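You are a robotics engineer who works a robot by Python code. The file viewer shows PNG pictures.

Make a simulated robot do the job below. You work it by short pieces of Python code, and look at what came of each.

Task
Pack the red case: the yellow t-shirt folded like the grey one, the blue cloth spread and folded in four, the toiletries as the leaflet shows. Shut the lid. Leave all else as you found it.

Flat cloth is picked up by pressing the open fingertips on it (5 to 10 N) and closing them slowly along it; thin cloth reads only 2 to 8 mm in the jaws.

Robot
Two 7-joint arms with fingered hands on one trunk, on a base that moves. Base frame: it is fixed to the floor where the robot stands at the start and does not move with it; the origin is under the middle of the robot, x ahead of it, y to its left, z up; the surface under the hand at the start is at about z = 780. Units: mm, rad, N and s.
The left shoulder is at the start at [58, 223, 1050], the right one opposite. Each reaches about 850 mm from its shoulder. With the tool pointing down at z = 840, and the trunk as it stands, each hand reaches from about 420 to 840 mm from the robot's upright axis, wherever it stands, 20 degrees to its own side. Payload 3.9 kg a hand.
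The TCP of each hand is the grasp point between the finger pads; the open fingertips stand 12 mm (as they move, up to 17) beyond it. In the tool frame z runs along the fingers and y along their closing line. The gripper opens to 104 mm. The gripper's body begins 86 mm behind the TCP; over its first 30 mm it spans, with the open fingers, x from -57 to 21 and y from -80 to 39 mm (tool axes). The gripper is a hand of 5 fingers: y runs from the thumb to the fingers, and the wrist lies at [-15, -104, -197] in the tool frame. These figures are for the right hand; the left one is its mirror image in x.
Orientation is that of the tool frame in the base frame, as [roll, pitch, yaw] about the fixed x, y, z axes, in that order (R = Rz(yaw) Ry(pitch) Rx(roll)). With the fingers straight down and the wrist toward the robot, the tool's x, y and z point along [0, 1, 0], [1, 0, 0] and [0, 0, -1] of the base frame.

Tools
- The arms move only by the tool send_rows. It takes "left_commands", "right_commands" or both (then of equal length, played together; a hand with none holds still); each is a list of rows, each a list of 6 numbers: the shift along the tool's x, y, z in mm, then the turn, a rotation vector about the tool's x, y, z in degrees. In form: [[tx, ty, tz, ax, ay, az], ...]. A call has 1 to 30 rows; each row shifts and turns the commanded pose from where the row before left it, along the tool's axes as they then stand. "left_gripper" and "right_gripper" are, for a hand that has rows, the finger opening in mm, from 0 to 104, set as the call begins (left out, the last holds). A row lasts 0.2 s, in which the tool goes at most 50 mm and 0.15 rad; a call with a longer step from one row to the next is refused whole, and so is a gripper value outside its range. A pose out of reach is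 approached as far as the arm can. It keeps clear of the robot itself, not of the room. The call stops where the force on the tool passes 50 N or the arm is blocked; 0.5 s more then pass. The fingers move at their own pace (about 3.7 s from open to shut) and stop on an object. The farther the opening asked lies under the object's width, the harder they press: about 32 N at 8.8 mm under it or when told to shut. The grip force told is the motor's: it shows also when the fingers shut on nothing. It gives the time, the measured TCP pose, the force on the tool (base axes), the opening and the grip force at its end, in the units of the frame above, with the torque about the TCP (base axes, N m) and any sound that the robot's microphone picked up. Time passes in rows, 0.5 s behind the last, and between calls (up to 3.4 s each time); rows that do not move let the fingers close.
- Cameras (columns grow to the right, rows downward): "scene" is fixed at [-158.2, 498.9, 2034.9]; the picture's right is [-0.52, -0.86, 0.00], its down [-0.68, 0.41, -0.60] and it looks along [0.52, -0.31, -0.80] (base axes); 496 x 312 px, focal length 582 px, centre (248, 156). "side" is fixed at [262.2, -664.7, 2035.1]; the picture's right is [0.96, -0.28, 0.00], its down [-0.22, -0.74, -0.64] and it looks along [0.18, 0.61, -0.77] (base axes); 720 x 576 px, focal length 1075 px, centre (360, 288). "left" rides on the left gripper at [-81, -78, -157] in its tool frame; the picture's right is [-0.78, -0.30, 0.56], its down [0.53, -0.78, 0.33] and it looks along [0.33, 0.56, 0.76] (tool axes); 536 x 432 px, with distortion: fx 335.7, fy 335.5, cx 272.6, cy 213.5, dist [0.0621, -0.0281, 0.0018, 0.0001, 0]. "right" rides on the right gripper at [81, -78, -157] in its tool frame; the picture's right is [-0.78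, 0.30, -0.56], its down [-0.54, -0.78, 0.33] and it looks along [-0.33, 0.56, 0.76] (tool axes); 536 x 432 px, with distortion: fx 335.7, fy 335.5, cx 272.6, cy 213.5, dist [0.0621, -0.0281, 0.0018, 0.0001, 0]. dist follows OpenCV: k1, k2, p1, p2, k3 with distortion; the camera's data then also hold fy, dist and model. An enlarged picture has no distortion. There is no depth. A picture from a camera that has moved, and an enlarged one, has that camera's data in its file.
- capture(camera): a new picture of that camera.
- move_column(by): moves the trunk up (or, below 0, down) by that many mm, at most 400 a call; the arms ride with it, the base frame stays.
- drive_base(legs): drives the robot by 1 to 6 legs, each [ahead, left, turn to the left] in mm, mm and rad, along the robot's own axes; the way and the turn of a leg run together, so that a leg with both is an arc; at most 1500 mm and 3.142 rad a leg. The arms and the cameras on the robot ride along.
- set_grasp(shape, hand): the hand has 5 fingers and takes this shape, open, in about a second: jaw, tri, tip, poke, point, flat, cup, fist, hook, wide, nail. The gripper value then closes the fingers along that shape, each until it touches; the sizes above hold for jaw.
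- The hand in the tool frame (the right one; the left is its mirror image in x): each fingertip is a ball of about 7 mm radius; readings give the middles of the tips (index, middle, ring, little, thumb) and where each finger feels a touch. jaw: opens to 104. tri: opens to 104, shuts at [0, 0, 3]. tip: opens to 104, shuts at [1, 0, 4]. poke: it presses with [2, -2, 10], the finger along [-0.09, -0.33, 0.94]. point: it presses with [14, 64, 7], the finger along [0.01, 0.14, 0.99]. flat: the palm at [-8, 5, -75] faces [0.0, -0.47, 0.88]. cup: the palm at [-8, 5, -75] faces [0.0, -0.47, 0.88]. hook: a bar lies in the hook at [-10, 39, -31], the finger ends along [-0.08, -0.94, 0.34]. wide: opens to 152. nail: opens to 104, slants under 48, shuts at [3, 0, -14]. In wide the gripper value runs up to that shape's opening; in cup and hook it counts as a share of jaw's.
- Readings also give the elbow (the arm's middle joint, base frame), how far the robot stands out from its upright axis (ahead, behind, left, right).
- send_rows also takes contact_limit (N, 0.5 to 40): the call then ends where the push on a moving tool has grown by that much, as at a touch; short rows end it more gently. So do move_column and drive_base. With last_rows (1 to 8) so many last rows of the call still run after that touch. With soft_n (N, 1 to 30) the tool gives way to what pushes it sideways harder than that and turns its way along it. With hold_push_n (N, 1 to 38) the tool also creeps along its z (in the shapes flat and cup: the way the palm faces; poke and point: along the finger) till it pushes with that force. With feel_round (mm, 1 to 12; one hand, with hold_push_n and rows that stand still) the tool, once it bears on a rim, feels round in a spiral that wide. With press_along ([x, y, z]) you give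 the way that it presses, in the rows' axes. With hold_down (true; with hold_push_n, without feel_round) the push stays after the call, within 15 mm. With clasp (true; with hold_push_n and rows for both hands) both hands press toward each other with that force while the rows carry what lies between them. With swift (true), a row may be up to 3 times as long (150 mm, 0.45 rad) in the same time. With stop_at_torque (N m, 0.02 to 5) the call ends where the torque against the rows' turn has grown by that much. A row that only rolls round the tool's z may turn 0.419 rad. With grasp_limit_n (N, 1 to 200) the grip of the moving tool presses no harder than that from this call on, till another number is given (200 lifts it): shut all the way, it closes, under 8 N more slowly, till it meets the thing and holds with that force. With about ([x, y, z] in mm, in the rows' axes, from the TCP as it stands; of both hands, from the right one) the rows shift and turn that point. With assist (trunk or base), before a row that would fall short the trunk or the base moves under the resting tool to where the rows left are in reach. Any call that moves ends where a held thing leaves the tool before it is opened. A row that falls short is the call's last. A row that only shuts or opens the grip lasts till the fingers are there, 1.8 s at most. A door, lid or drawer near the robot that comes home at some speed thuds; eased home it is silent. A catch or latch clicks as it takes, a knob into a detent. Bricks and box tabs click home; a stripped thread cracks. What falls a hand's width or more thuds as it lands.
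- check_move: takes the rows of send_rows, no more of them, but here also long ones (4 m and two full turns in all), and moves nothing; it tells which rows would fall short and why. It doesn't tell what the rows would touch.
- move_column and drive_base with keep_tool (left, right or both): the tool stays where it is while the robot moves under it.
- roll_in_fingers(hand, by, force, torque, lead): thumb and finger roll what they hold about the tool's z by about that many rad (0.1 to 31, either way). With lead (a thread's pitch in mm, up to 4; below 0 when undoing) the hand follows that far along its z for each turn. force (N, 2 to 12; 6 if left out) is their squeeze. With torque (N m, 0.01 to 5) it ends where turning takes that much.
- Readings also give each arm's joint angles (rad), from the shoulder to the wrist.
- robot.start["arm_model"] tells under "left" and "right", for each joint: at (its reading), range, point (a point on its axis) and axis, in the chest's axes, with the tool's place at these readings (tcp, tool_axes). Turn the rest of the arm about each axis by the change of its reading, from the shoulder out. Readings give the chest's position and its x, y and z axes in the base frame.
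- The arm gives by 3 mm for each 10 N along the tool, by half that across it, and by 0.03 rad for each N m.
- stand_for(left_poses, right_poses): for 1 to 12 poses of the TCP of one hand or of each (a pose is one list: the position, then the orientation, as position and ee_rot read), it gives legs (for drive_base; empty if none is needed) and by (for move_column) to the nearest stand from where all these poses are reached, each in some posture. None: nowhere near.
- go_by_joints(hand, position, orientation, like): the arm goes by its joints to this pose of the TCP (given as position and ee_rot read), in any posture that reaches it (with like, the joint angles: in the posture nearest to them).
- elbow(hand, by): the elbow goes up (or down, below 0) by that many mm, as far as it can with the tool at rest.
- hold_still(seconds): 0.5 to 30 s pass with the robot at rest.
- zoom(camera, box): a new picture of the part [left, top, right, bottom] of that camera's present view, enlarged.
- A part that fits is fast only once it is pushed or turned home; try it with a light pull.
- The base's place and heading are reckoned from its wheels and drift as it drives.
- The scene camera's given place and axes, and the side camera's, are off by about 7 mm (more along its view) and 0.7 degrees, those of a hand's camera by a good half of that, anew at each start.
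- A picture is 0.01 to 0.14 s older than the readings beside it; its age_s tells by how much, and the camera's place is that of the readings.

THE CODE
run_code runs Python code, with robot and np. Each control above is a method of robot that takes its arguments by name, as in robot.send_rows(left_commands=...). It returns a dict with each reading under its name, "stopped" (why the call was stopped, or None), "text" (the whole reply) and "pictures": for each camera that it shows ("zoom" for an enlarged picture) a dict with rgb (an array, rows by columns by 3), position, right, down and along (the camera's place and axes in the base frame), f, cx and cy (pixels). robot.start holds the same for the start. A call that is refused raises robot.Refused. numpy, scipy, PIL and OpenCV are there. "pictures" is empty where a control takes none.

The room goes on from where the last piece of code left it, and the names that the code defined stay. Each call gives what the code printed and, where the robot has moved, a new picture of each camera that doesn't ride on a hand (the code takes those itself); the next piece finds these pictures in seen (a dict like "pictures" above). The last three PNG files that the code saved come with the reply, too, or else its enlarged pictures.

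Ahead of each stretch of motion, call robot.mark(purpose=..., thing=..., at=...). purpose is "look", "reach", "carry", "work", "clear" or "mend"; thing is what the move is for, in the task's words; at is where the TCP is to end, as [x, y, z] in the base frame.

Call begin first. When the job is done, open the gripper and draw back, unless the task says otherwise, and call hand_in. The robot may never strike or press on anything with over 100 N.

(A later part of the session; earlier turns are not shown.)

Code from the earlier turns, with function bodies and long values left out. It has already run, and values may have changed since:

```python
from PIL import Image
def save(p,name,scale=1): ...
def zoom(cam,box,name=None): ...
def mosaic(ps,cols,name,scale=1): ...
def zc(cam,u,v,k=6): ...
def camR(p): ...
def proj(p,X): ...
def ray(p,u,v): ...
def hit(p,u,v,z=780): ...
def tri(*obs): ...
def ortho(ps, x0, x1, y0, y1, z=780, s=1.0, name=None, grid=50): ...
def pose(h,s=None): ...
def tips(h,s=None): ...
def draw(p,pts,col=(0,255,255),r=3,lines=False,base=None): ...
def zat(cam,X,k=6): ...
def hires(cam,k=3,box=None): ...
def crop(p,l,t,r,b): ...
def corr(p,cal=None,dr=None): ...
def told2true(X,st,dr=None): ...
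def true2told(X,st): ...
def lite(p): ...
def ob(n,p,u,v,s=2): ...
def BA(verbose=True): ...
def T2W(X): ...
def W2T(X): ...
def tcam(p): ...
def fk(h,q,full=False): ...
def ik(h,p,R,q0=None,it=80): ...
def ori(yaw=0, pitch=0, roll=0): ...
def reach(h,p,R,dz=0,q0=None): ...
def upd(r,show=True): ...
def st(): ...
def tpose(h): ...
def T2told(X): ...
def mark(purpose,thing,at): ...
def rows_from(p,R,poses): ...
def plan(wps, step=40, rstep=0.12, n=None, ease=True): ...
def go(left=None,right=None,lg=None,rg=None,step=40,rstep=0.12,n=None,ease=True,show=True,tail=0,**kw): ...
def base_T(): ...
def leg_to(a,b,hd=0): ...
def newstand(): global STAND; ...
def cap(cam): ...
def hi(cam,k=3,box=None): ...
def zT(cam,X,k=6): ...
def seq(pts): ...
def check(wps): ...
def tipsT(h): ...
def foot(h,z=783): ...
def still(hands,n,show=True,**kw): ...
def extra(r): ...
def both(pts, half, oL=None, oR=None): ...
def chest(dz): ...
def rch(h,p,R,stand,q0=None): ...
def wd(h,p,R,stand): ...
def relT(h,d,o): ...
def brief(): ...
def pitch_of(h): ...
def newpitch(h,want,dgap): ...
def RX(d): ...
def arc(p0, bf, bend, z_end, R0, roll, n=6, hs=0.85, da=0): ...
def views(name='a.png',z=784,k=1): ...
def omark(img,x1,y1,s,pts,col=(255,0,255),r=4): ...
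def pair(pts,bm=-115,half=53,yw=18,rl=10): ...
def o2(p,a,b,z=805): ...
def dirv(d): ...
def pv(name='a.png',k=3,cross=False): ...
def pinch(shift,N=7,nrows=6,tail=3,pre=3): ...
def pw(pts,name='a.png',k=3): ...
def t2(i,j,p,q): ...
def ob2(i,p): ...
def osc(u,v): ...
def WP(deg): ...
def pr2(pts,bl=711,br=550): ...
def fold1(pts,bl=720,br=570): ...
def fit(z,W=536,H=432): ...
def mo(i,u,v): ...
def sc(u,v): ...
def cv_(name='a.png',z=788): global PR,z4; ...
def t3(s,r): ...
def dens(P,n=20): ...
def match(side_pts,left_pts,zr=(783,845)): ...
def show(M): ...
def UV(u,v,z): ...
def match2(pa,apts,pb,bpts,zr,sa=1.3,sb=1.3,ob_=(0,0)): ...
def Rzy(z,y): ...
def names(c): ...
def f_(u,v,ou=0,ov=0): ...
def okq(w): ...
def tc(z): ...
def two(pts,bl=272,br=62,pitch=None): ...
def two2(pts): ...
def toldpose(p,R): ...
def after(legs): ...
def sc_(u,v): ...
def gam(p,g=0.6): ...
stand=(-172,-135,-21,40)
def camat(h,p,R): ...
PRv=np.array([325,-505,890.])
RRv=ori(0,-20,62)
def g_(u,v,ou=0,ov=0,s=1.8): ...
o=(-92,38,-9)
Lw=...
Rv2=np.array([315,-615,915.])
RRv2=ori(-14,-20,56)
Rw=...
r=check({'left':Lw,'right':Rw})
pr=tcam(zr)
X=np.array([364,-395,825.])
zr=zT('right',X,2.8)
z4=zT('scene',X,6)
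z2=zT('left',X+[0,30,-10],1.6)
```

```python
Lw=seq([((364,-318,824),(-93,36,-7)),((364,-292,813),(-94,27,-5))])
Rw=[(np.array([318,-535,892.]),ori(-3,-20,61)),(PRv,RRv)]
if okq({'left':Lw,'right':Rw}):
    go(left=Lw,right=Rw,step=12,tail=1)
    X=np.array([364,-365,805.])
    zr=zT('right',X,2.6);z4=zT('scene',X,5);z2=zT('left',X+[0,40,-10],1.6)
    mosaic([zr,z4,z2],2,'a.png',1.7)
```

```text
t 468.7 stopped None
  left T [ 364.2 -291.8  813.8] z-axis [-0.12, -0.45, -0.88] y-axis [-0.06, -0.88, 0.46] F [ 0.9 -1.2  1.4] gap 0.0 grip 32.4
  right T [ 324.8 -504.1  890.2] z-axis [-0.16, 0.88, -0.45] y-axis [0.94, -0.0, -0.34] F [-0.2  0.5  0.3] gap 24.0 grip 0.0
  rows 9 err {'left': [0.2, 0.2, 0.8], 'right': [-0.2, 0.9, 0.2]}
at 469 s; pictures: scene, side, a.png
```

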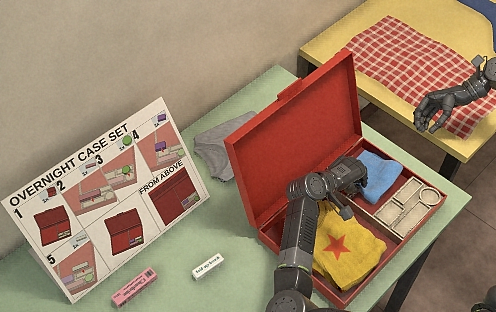

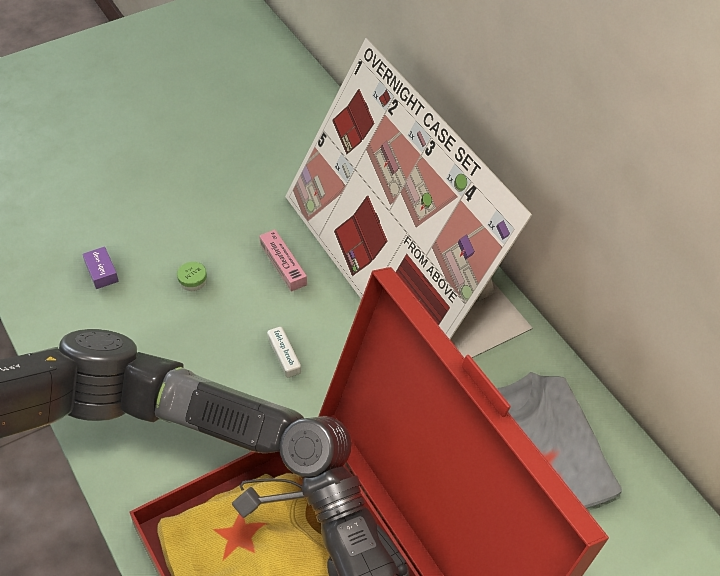

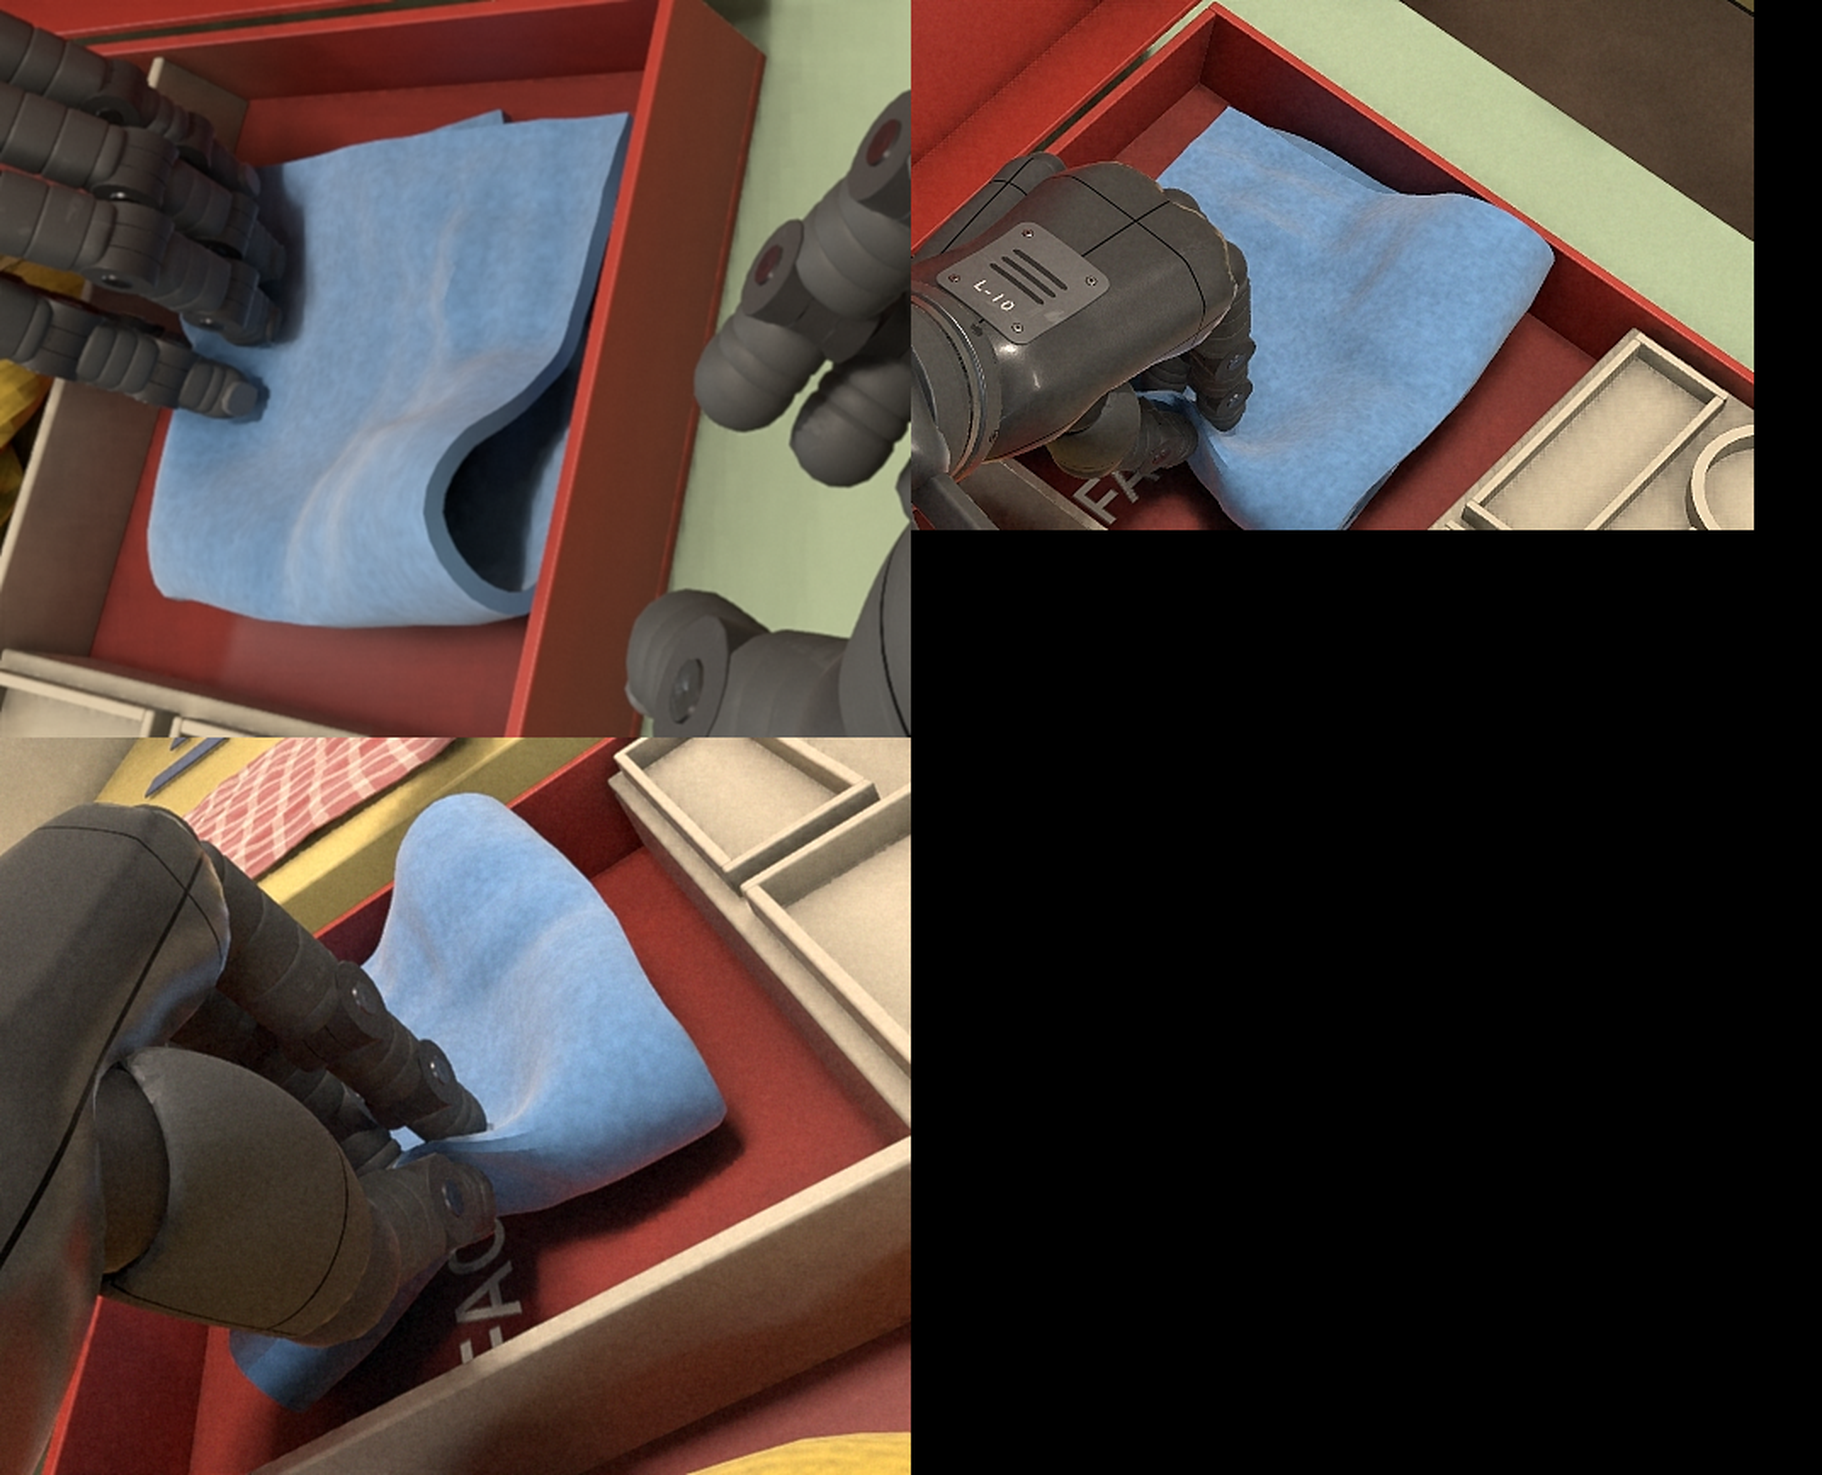

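```python
pr=tcam(zr);print(hit(pr,502/1.7,110/1.7,788),hit(pr,628/1.7,113/1.7,795))
W=seq([((364,-278,870),(-92,14,-5)),((364,-248,930),(-88,-6,-5)),((364,-232,945),(-86,-16,-5)),((364,-242,905),(-85,-20,-5)),((364,-264,872),(-85,-20,-5)),((364,-302,845),(-85,-20,-5)),((364,-338,826),(-85,-20,-5))])
W2=seq([((364,-368,814),(-85,-20,-5))])
print([wd('left',p,R,stand) for p,R in W+W2])
r=check({'left':W+W2})
if 'every row' in r['text']:
    mark('mend','blue cloth',(364,-365,814))
    go(left=W,step=18,tail=1)
    X=np.array([364,-290,805.])
    zr=zT('right',X,2.4);z4=zT('scene',X,5);z2=cap('left')
    mosaic([zr,z4,z2],2,'a.png',1.7)
```

```text
[ 437.1 -347.8  788. ] [ 429.1 -394.8  795. ]
[494, 498, 510, 519, 529, 551, 574, 595]
every row is in reach
t 473.2 stopped None
  left T [ 363.5 -338.4  825.3] z-axis [-0.11, 0.34, -0.93] y-axis [0.08, -0.93, -0.35] F [0.2 0.3 0.2] gap 0.0 grip 32.1
  right T [ 324.7 -505.   890.1] z-axis [-0.16, 0.88, -0.44] y-axis [0.94, -0.0, -0.34] F [-0.3  0.6  0.4] gap 24.0 grip 0.1
  rows 21 err {'left': [-0.5, -0.4, -0.7]}
at 473 s; pictures: scene, side, a.png
```

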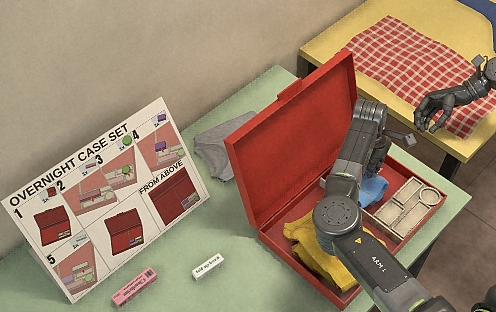

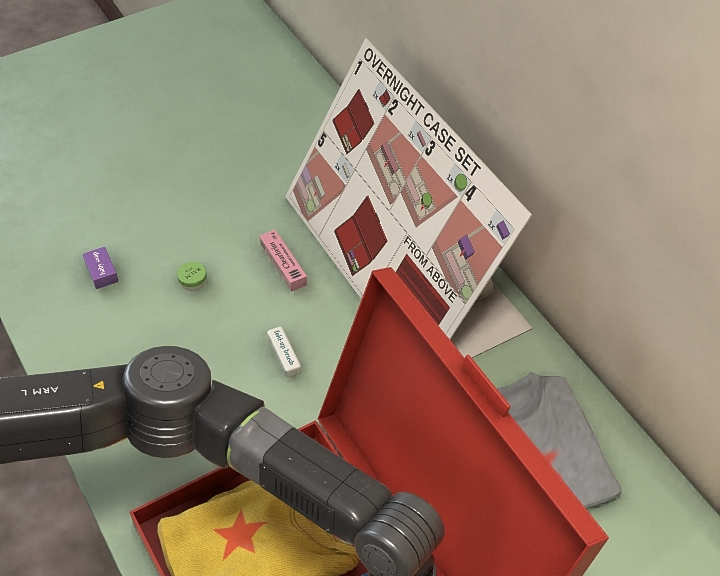

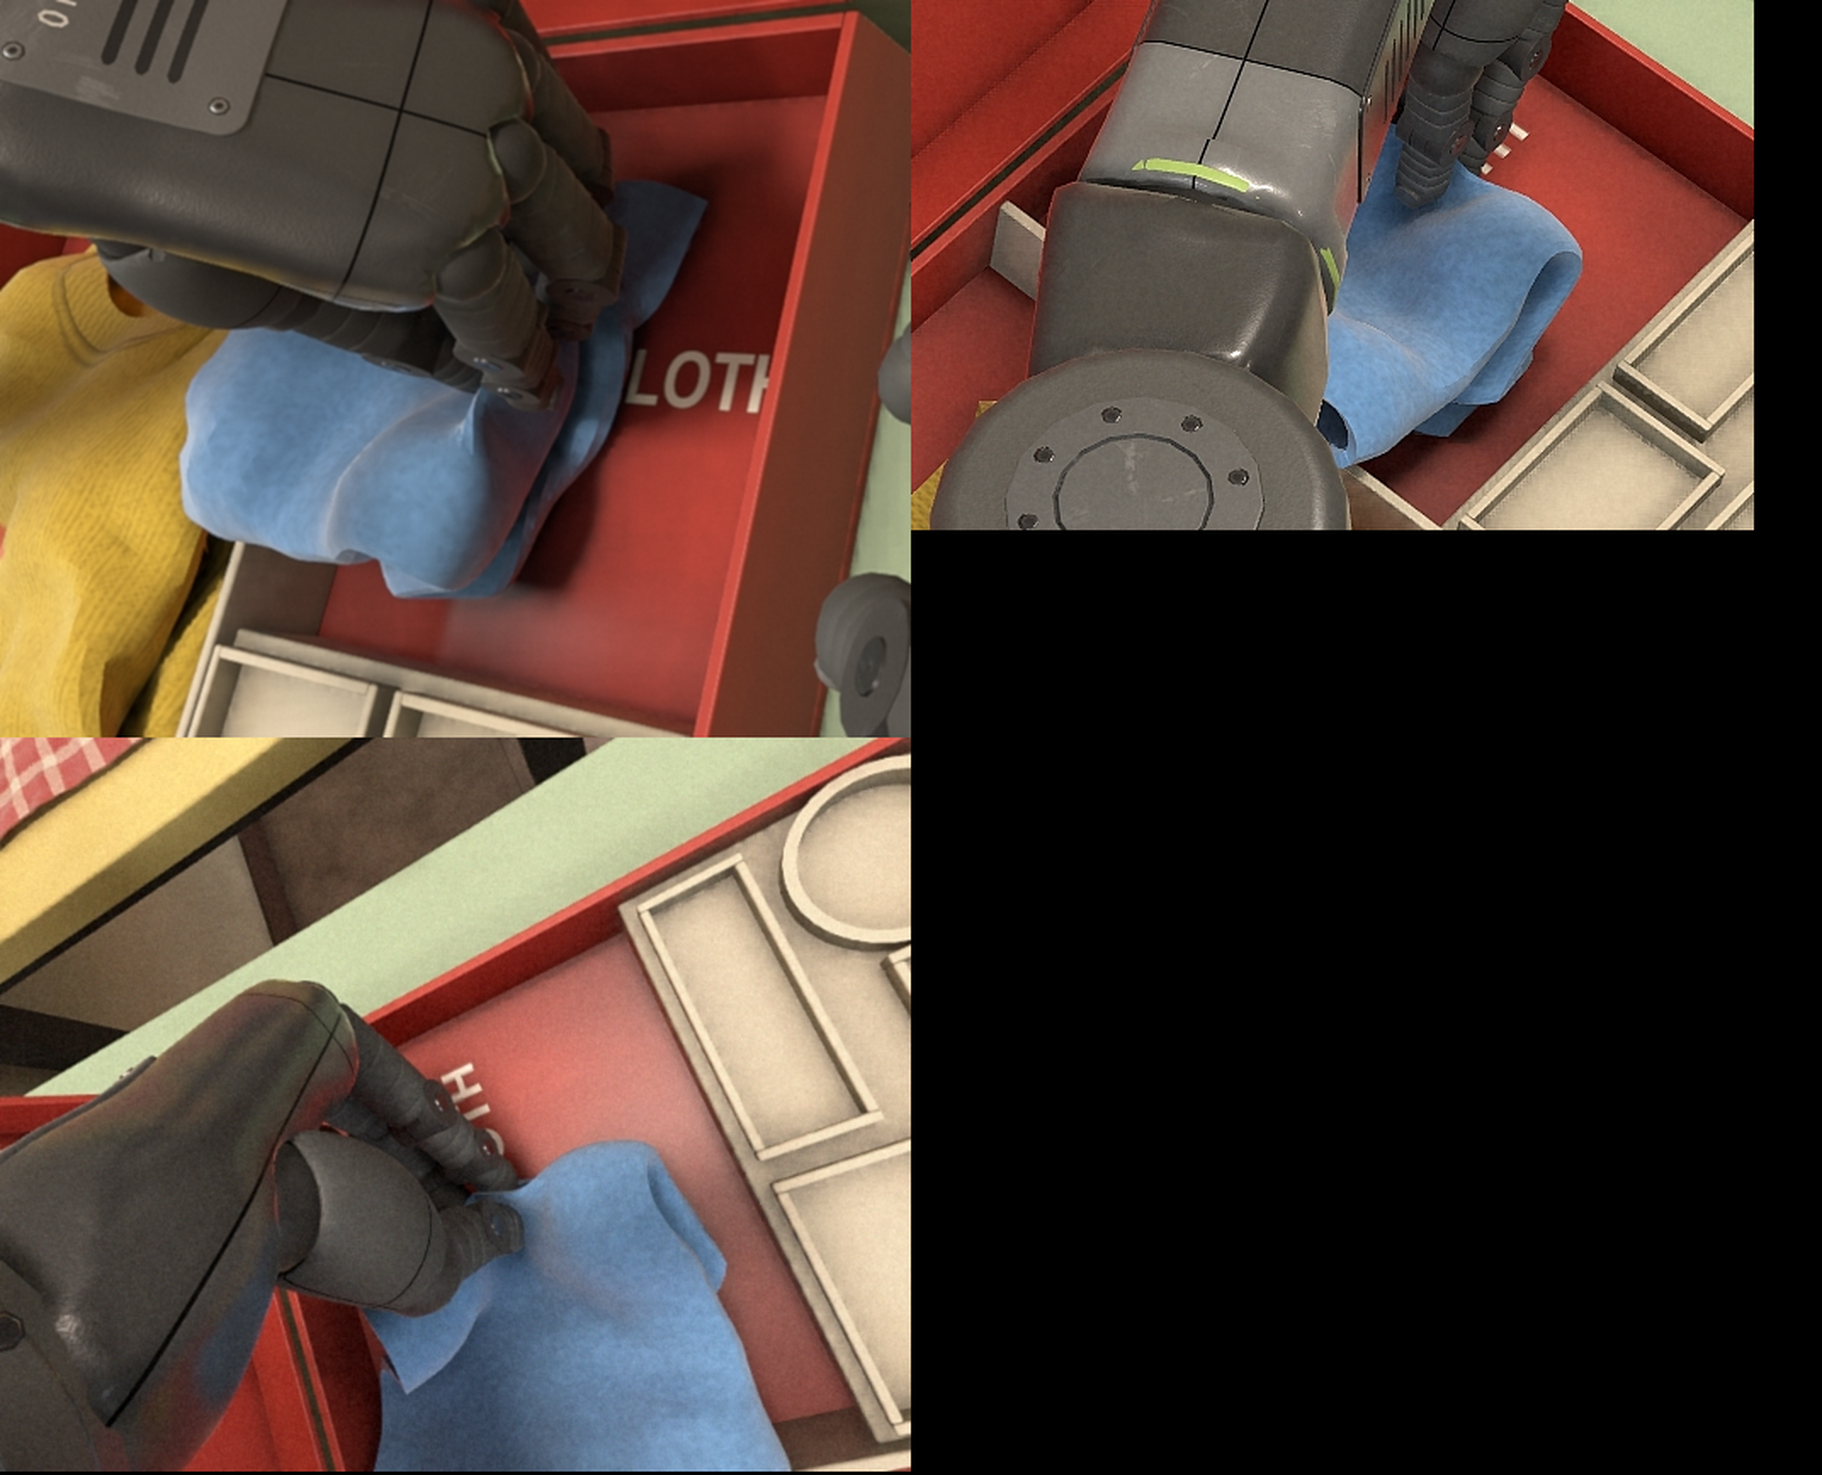

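```python
za=zT('scene',np.array([315,-290,800.]),6);zb=zT('right',np.array([330,-315,800.]),5);zc_=zT('right',np.array([410,-335,800.]),5);zd=zT('left',np.array([415,-300,810.]),3)
mosaic([gam(za,.7),gam(zb,.7),gam(zc_,.6),gam(zd,.7)],2,'a.png',1.7)
```

```text
at 473 s; pictures: a.png
```

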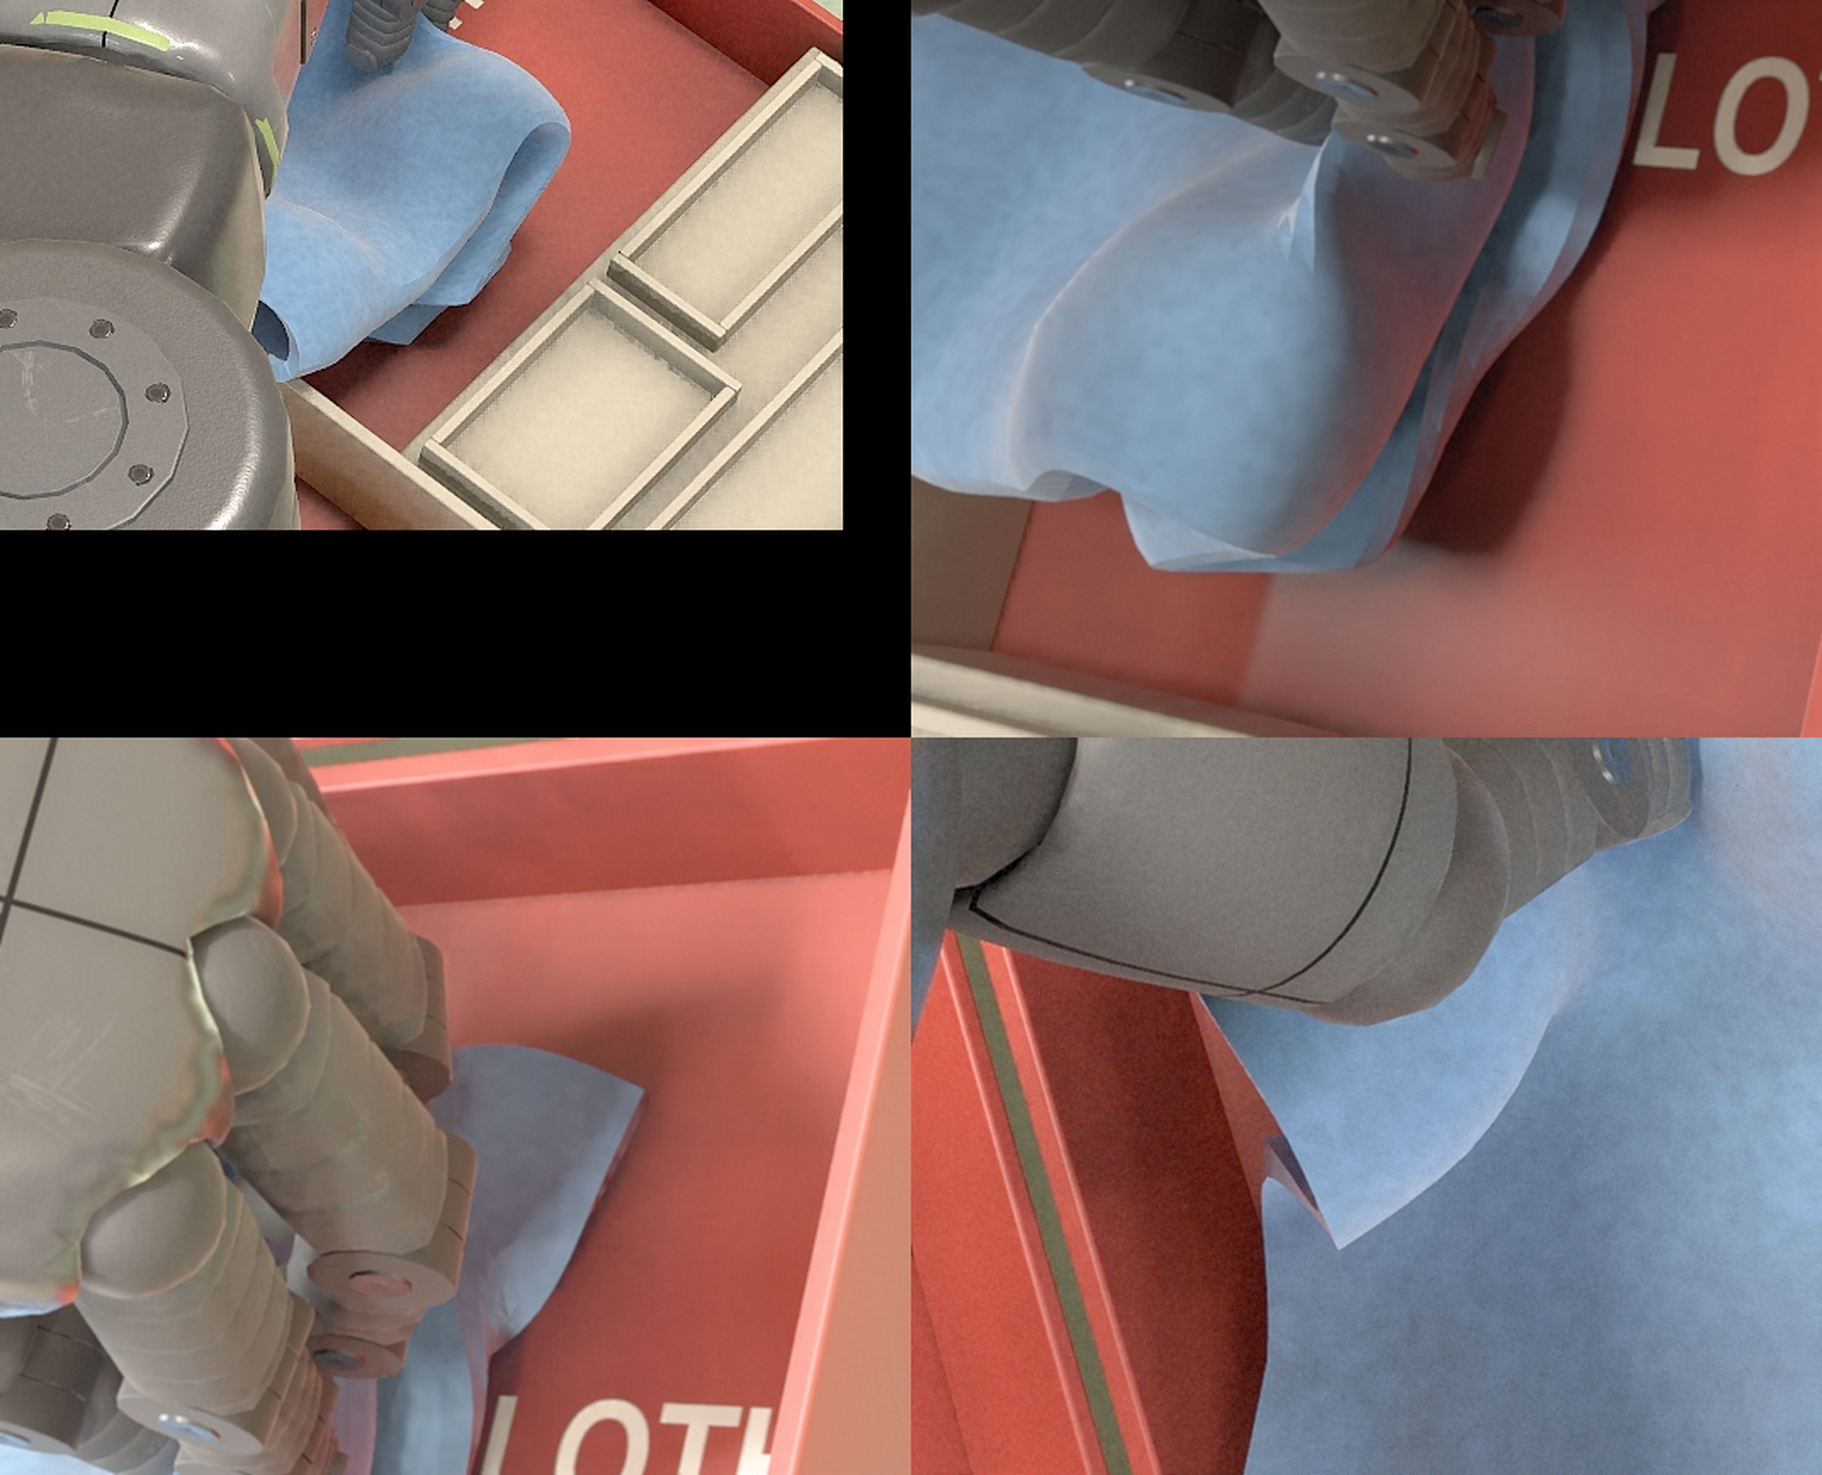

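```python
o=(5,-14,-5)
W=seq([((362,-325,900),(-78,-10,-5)),((330,-320,965),(-55,-4,-5)),((220,-320,965),(-15,0,-5)),((150,-320,945),(3,-4,-5)),((150,-320,915),(5,-8,-5)),((185,-320,882),o),((235,-320,860),o),((310,-320,850),o),((368,-320,836),o)])
W2=seq([((400,-320,815),(5,-16,-5))])
print([wd('left',p,R,stand) for p,R in W+W2])
r=check({'left':W+W2})
if 'every row' in r['text']:
    mark('mend','blue cloth',(398,-320,815))
    go(left=W,step=24,tail=1)
    X=np.array([330,-320,815.])
    zr=zT('right',X,2.4);z4=zT('scene',X,5);z2=cap('left')
    mosaic([zr,z4,z2],2,'a.png',1.7)
```

```text
[530, 462, 372, 370, 373, 392, 418, 464, 505, 536]
every row is in reach
t 479.4 stopped None
  left T [ 368.7 -319.2  835.6] z-axis [-0.23, -0.11, -0.97] y-axis [0.97, 0.09, -0.24] F [ 0.2 -0.5 -0.1] gap 0.0 grip 31.5
  right T [ 324.9 -504.9  890.1] z-axis [-0.16, 0.88, -0.44] y-axis [0.94, -0.0, -0.34] F [-0.3  1.   0.5] gap 24.0 grip 0.1
  rows 30 err {'left': [0.7, 0.8, -0.4]}
at 480 s; pictures: scene, side, a.png
```

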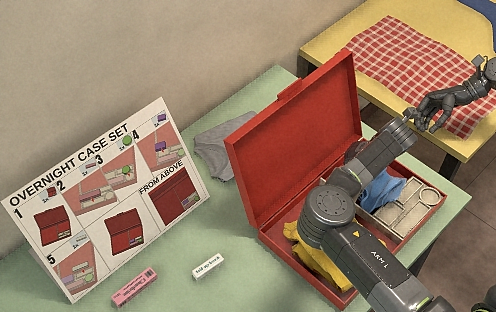

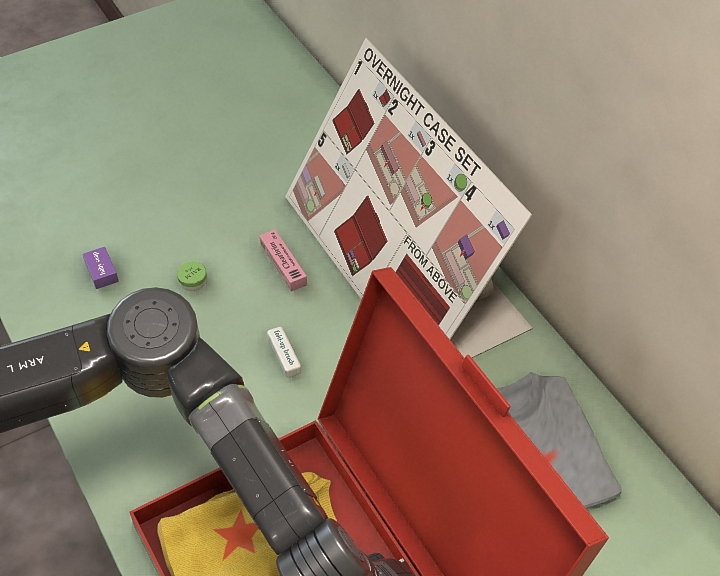

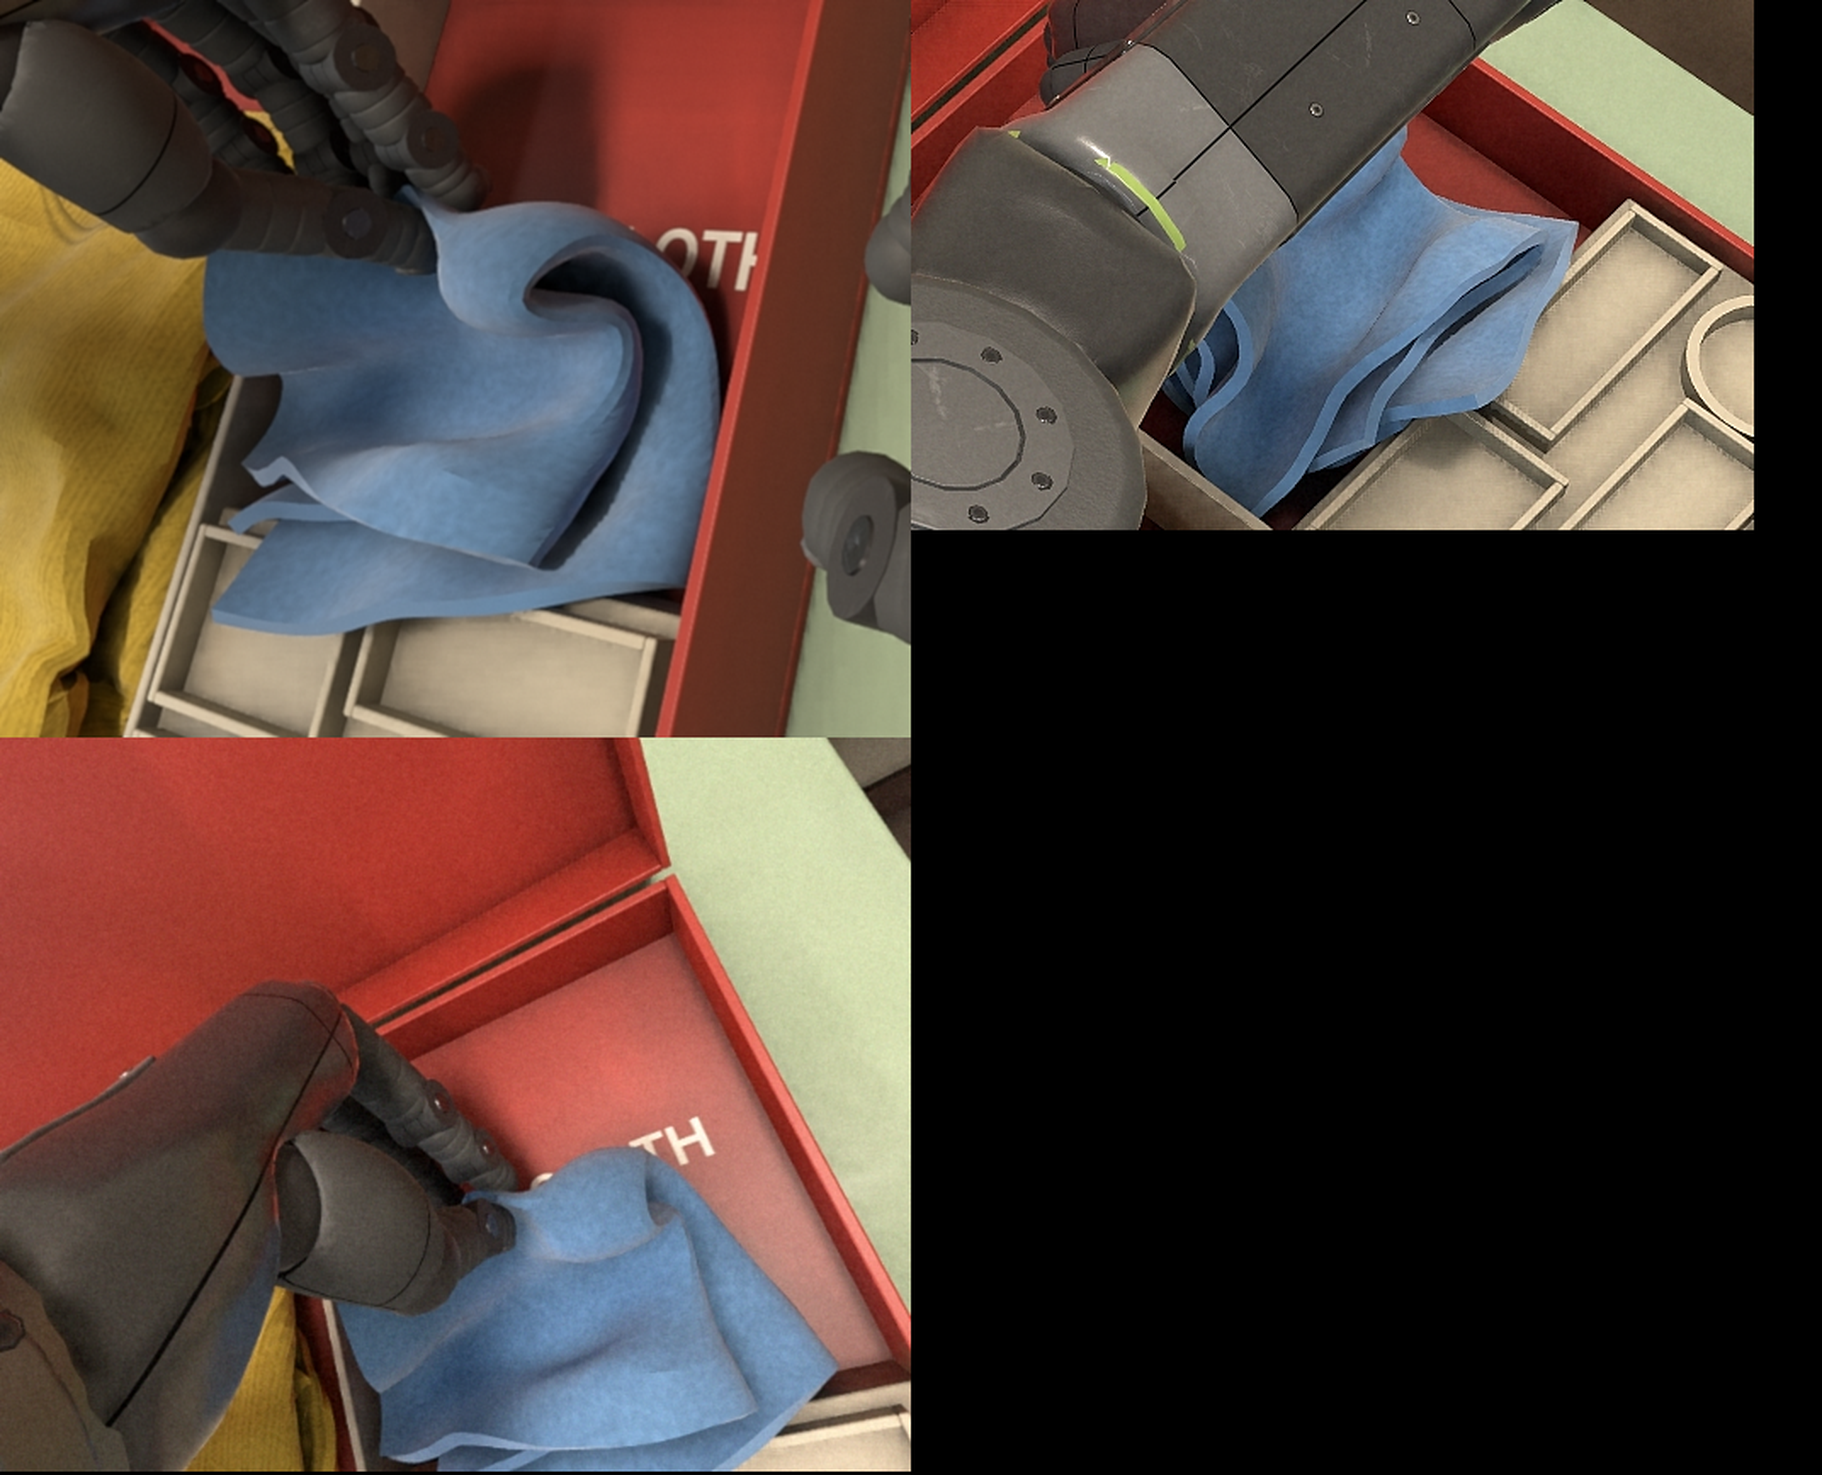

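```python
go(left=seq([((392,-322,826),(4,-16,-4)),((408,-324,815),(3,-16,-3))]),step=10,tail=1)
X=np.array([345,-320,805.])
zr=zT('right',X,2.4);z4=zT('scene',X,5);z2=cap('left')
mosaic([gam(zr,.8),gam(z4,.8),gam(z2,.8)],2,'a.png',1.7)
```

```text
t 481.5 stopped None
  left T [ 407.9 -324.4  814.9] z-axis [-0.27, -0.07, -0.96] y-axis [0.96, 0.05, -0.28] F [-0.1 -0.7  0.1] gap 0.0 grip 32.2
  right T [ 324.7 -505.   890.1] z-axis [-0.16, 0.88, -0.44] y-axis [0.94, -0.0, -0.34] F [-0.2  0.9  0.4] gap 24.0 grip 0.0
  rows 8 err {'left': [-0.1, -0.4, -0.1]}
at 482 s; pictures: scene, side, a.png
```

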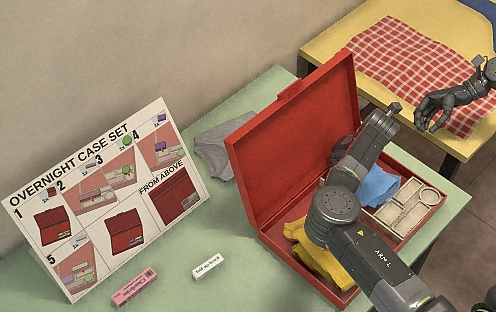

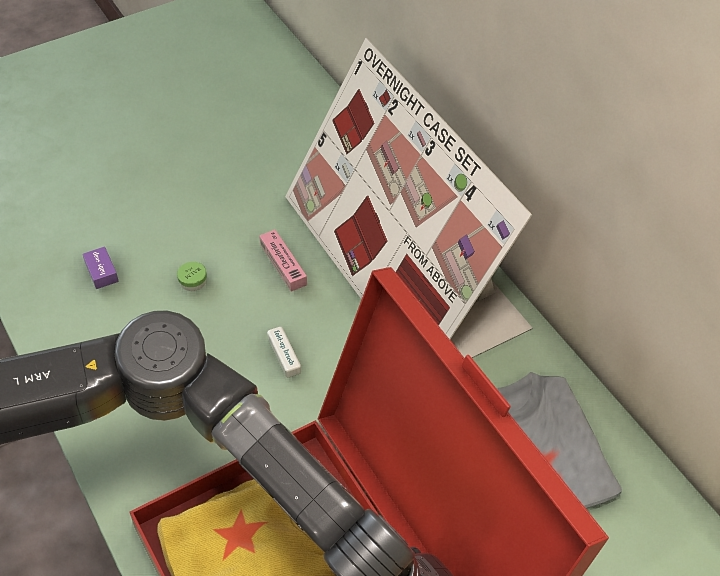

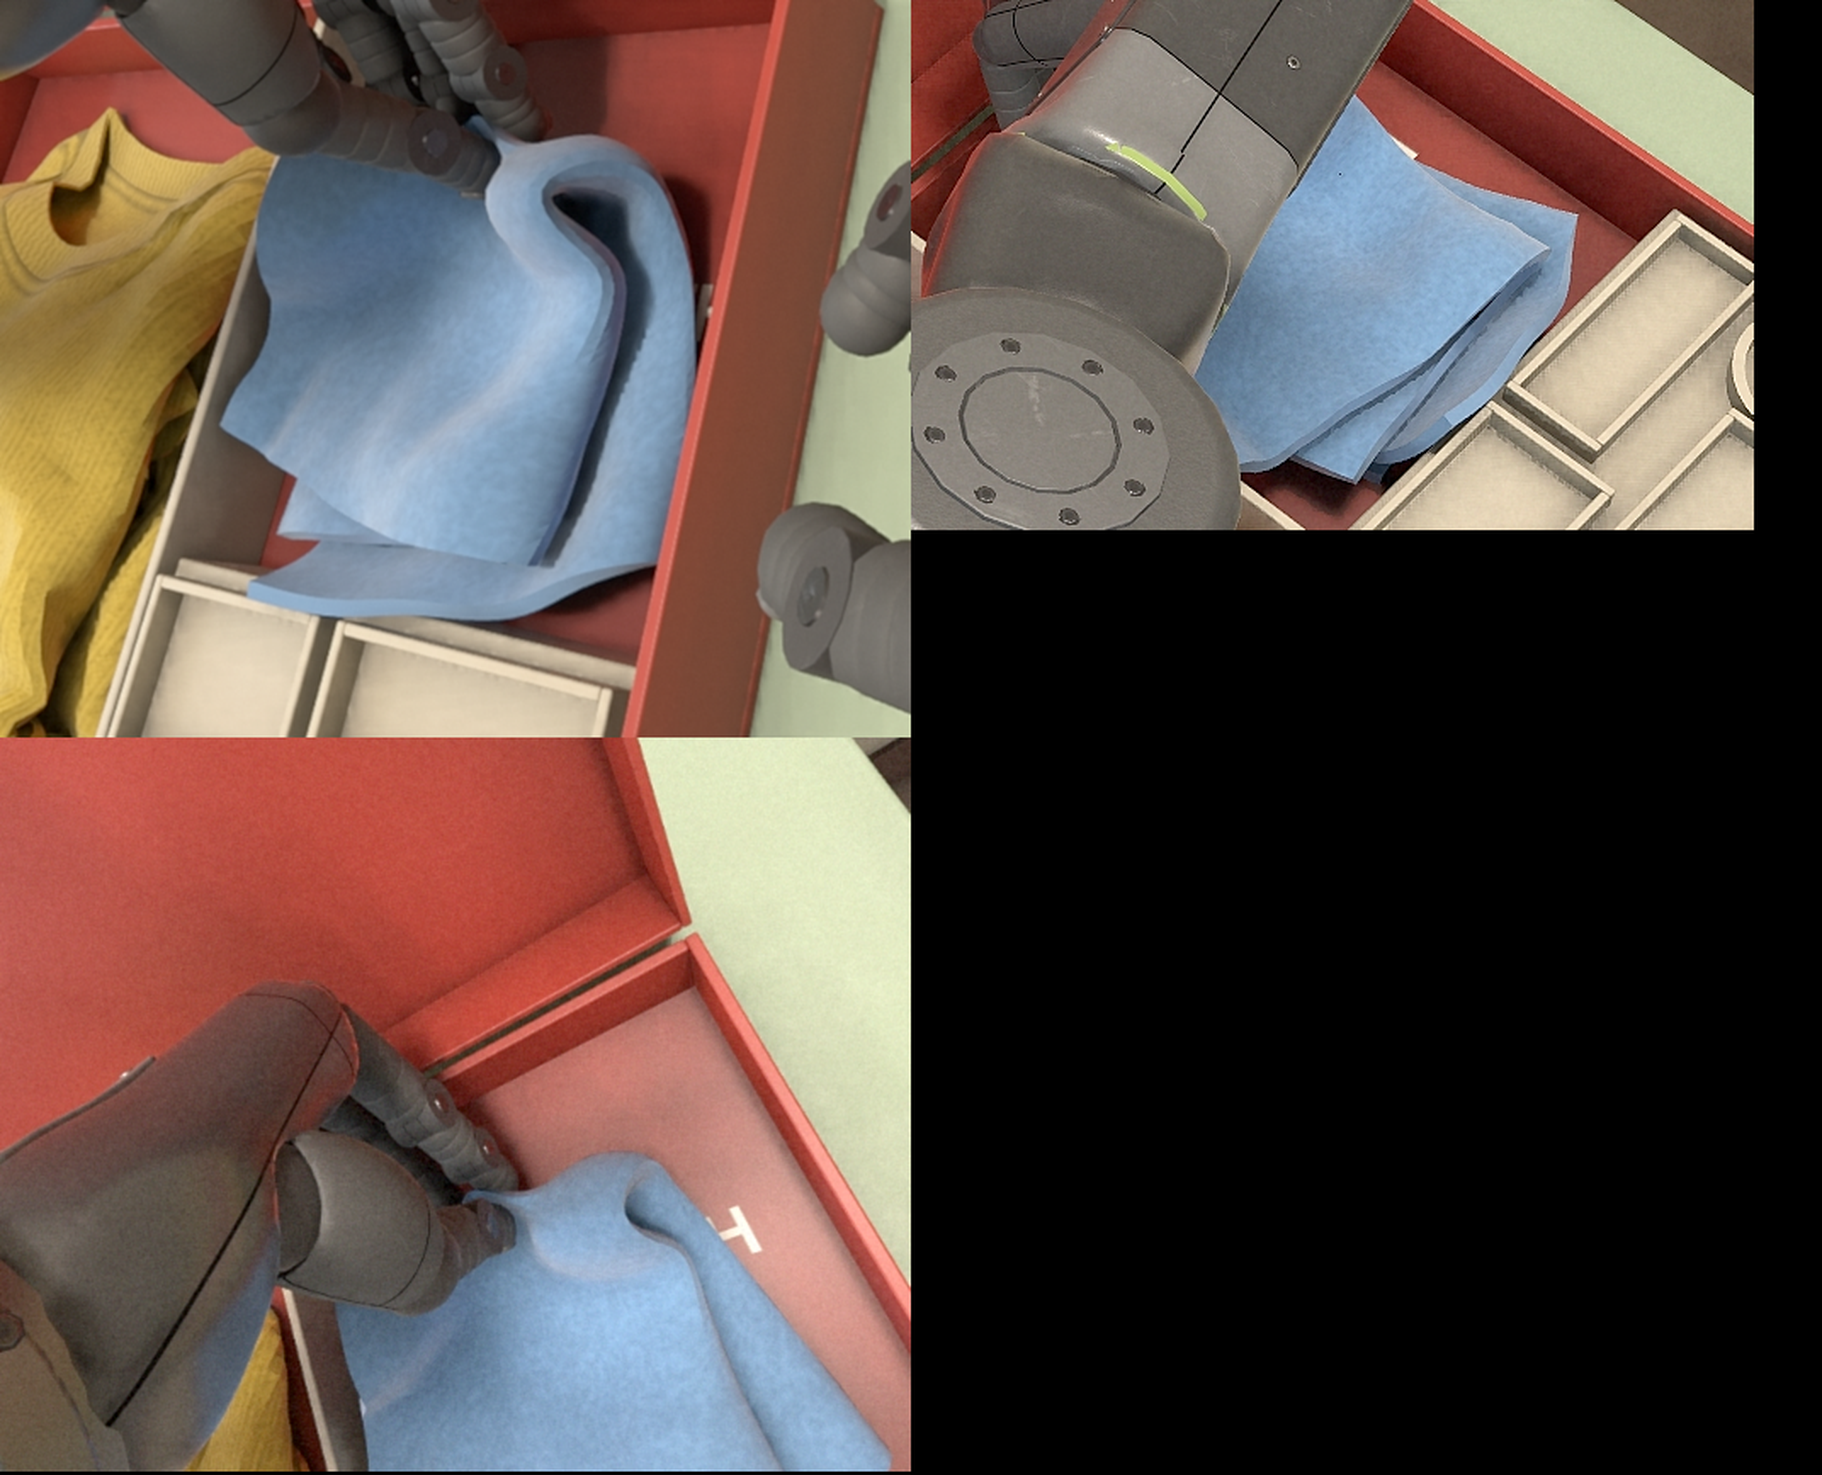

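```python
pr=tcam(zr);pc=tcam(z4)
def h_(u,v,ou=0,ov=0): return ((u-ou)/1.7,(v-ov)/1.7)
print('TI',tri((pr,*h_(280,537)),(pc,*h_(1355,482,911))))
print('BI',tri((pr,*h_(249,592)),(pc,*h_(1448,422,911))))
print('tube top',tri((pr,*h_(540,563)),(pc,*h_(1548,250,911))))
print('tube bot',tri((pr,*h_(657,568)),(pc,*h_(1578,215,911))))
for z in(800,812): print('TO',hit(pr,*h_(222,426),z),proj(pc,hit(pr,*h_(222,426),z))*1.7+[911,0])
print('BO',hit(pc,*h_(1385,483,911),786))
za=zT('scene',np.array([305,-290,800.]),6);zb=zT('right',np.array([305,-290,800.]),5)
mosaic([gam(za,.7),gam(zb,.7)],2,'a.png',1.7)
Image.fromarray(np.hstack([ortho(pc,260,470,-430,-210,z=800,s=3.5,grid=20),ortho(pr,260,470,-430,-210,z=800,s=3.5,grid=20)])).save('b.png')
```

```text
TI (array([ 295.9, -265.2,  800.9]), array([2.5, 2.5]))
BI (array([ 283. , -287.6,  822.2]), array([1.7, 1.7]))
tube top (array([ 301.1, -368.8,  808.7]), array([0.2, 0.2]))
tube bot (array([ 304.5, -393.9,  798. ]), array([1.2, 1.2]))
TO [ 326.6 -224.   800. ] [1178.7  498.8]
TO [ 325.4 -242.2  812. ] [1227.   442.6]
BO [ 290.8 -280.8  786. ]
at 482 s; pictures: a.png, b.png
```

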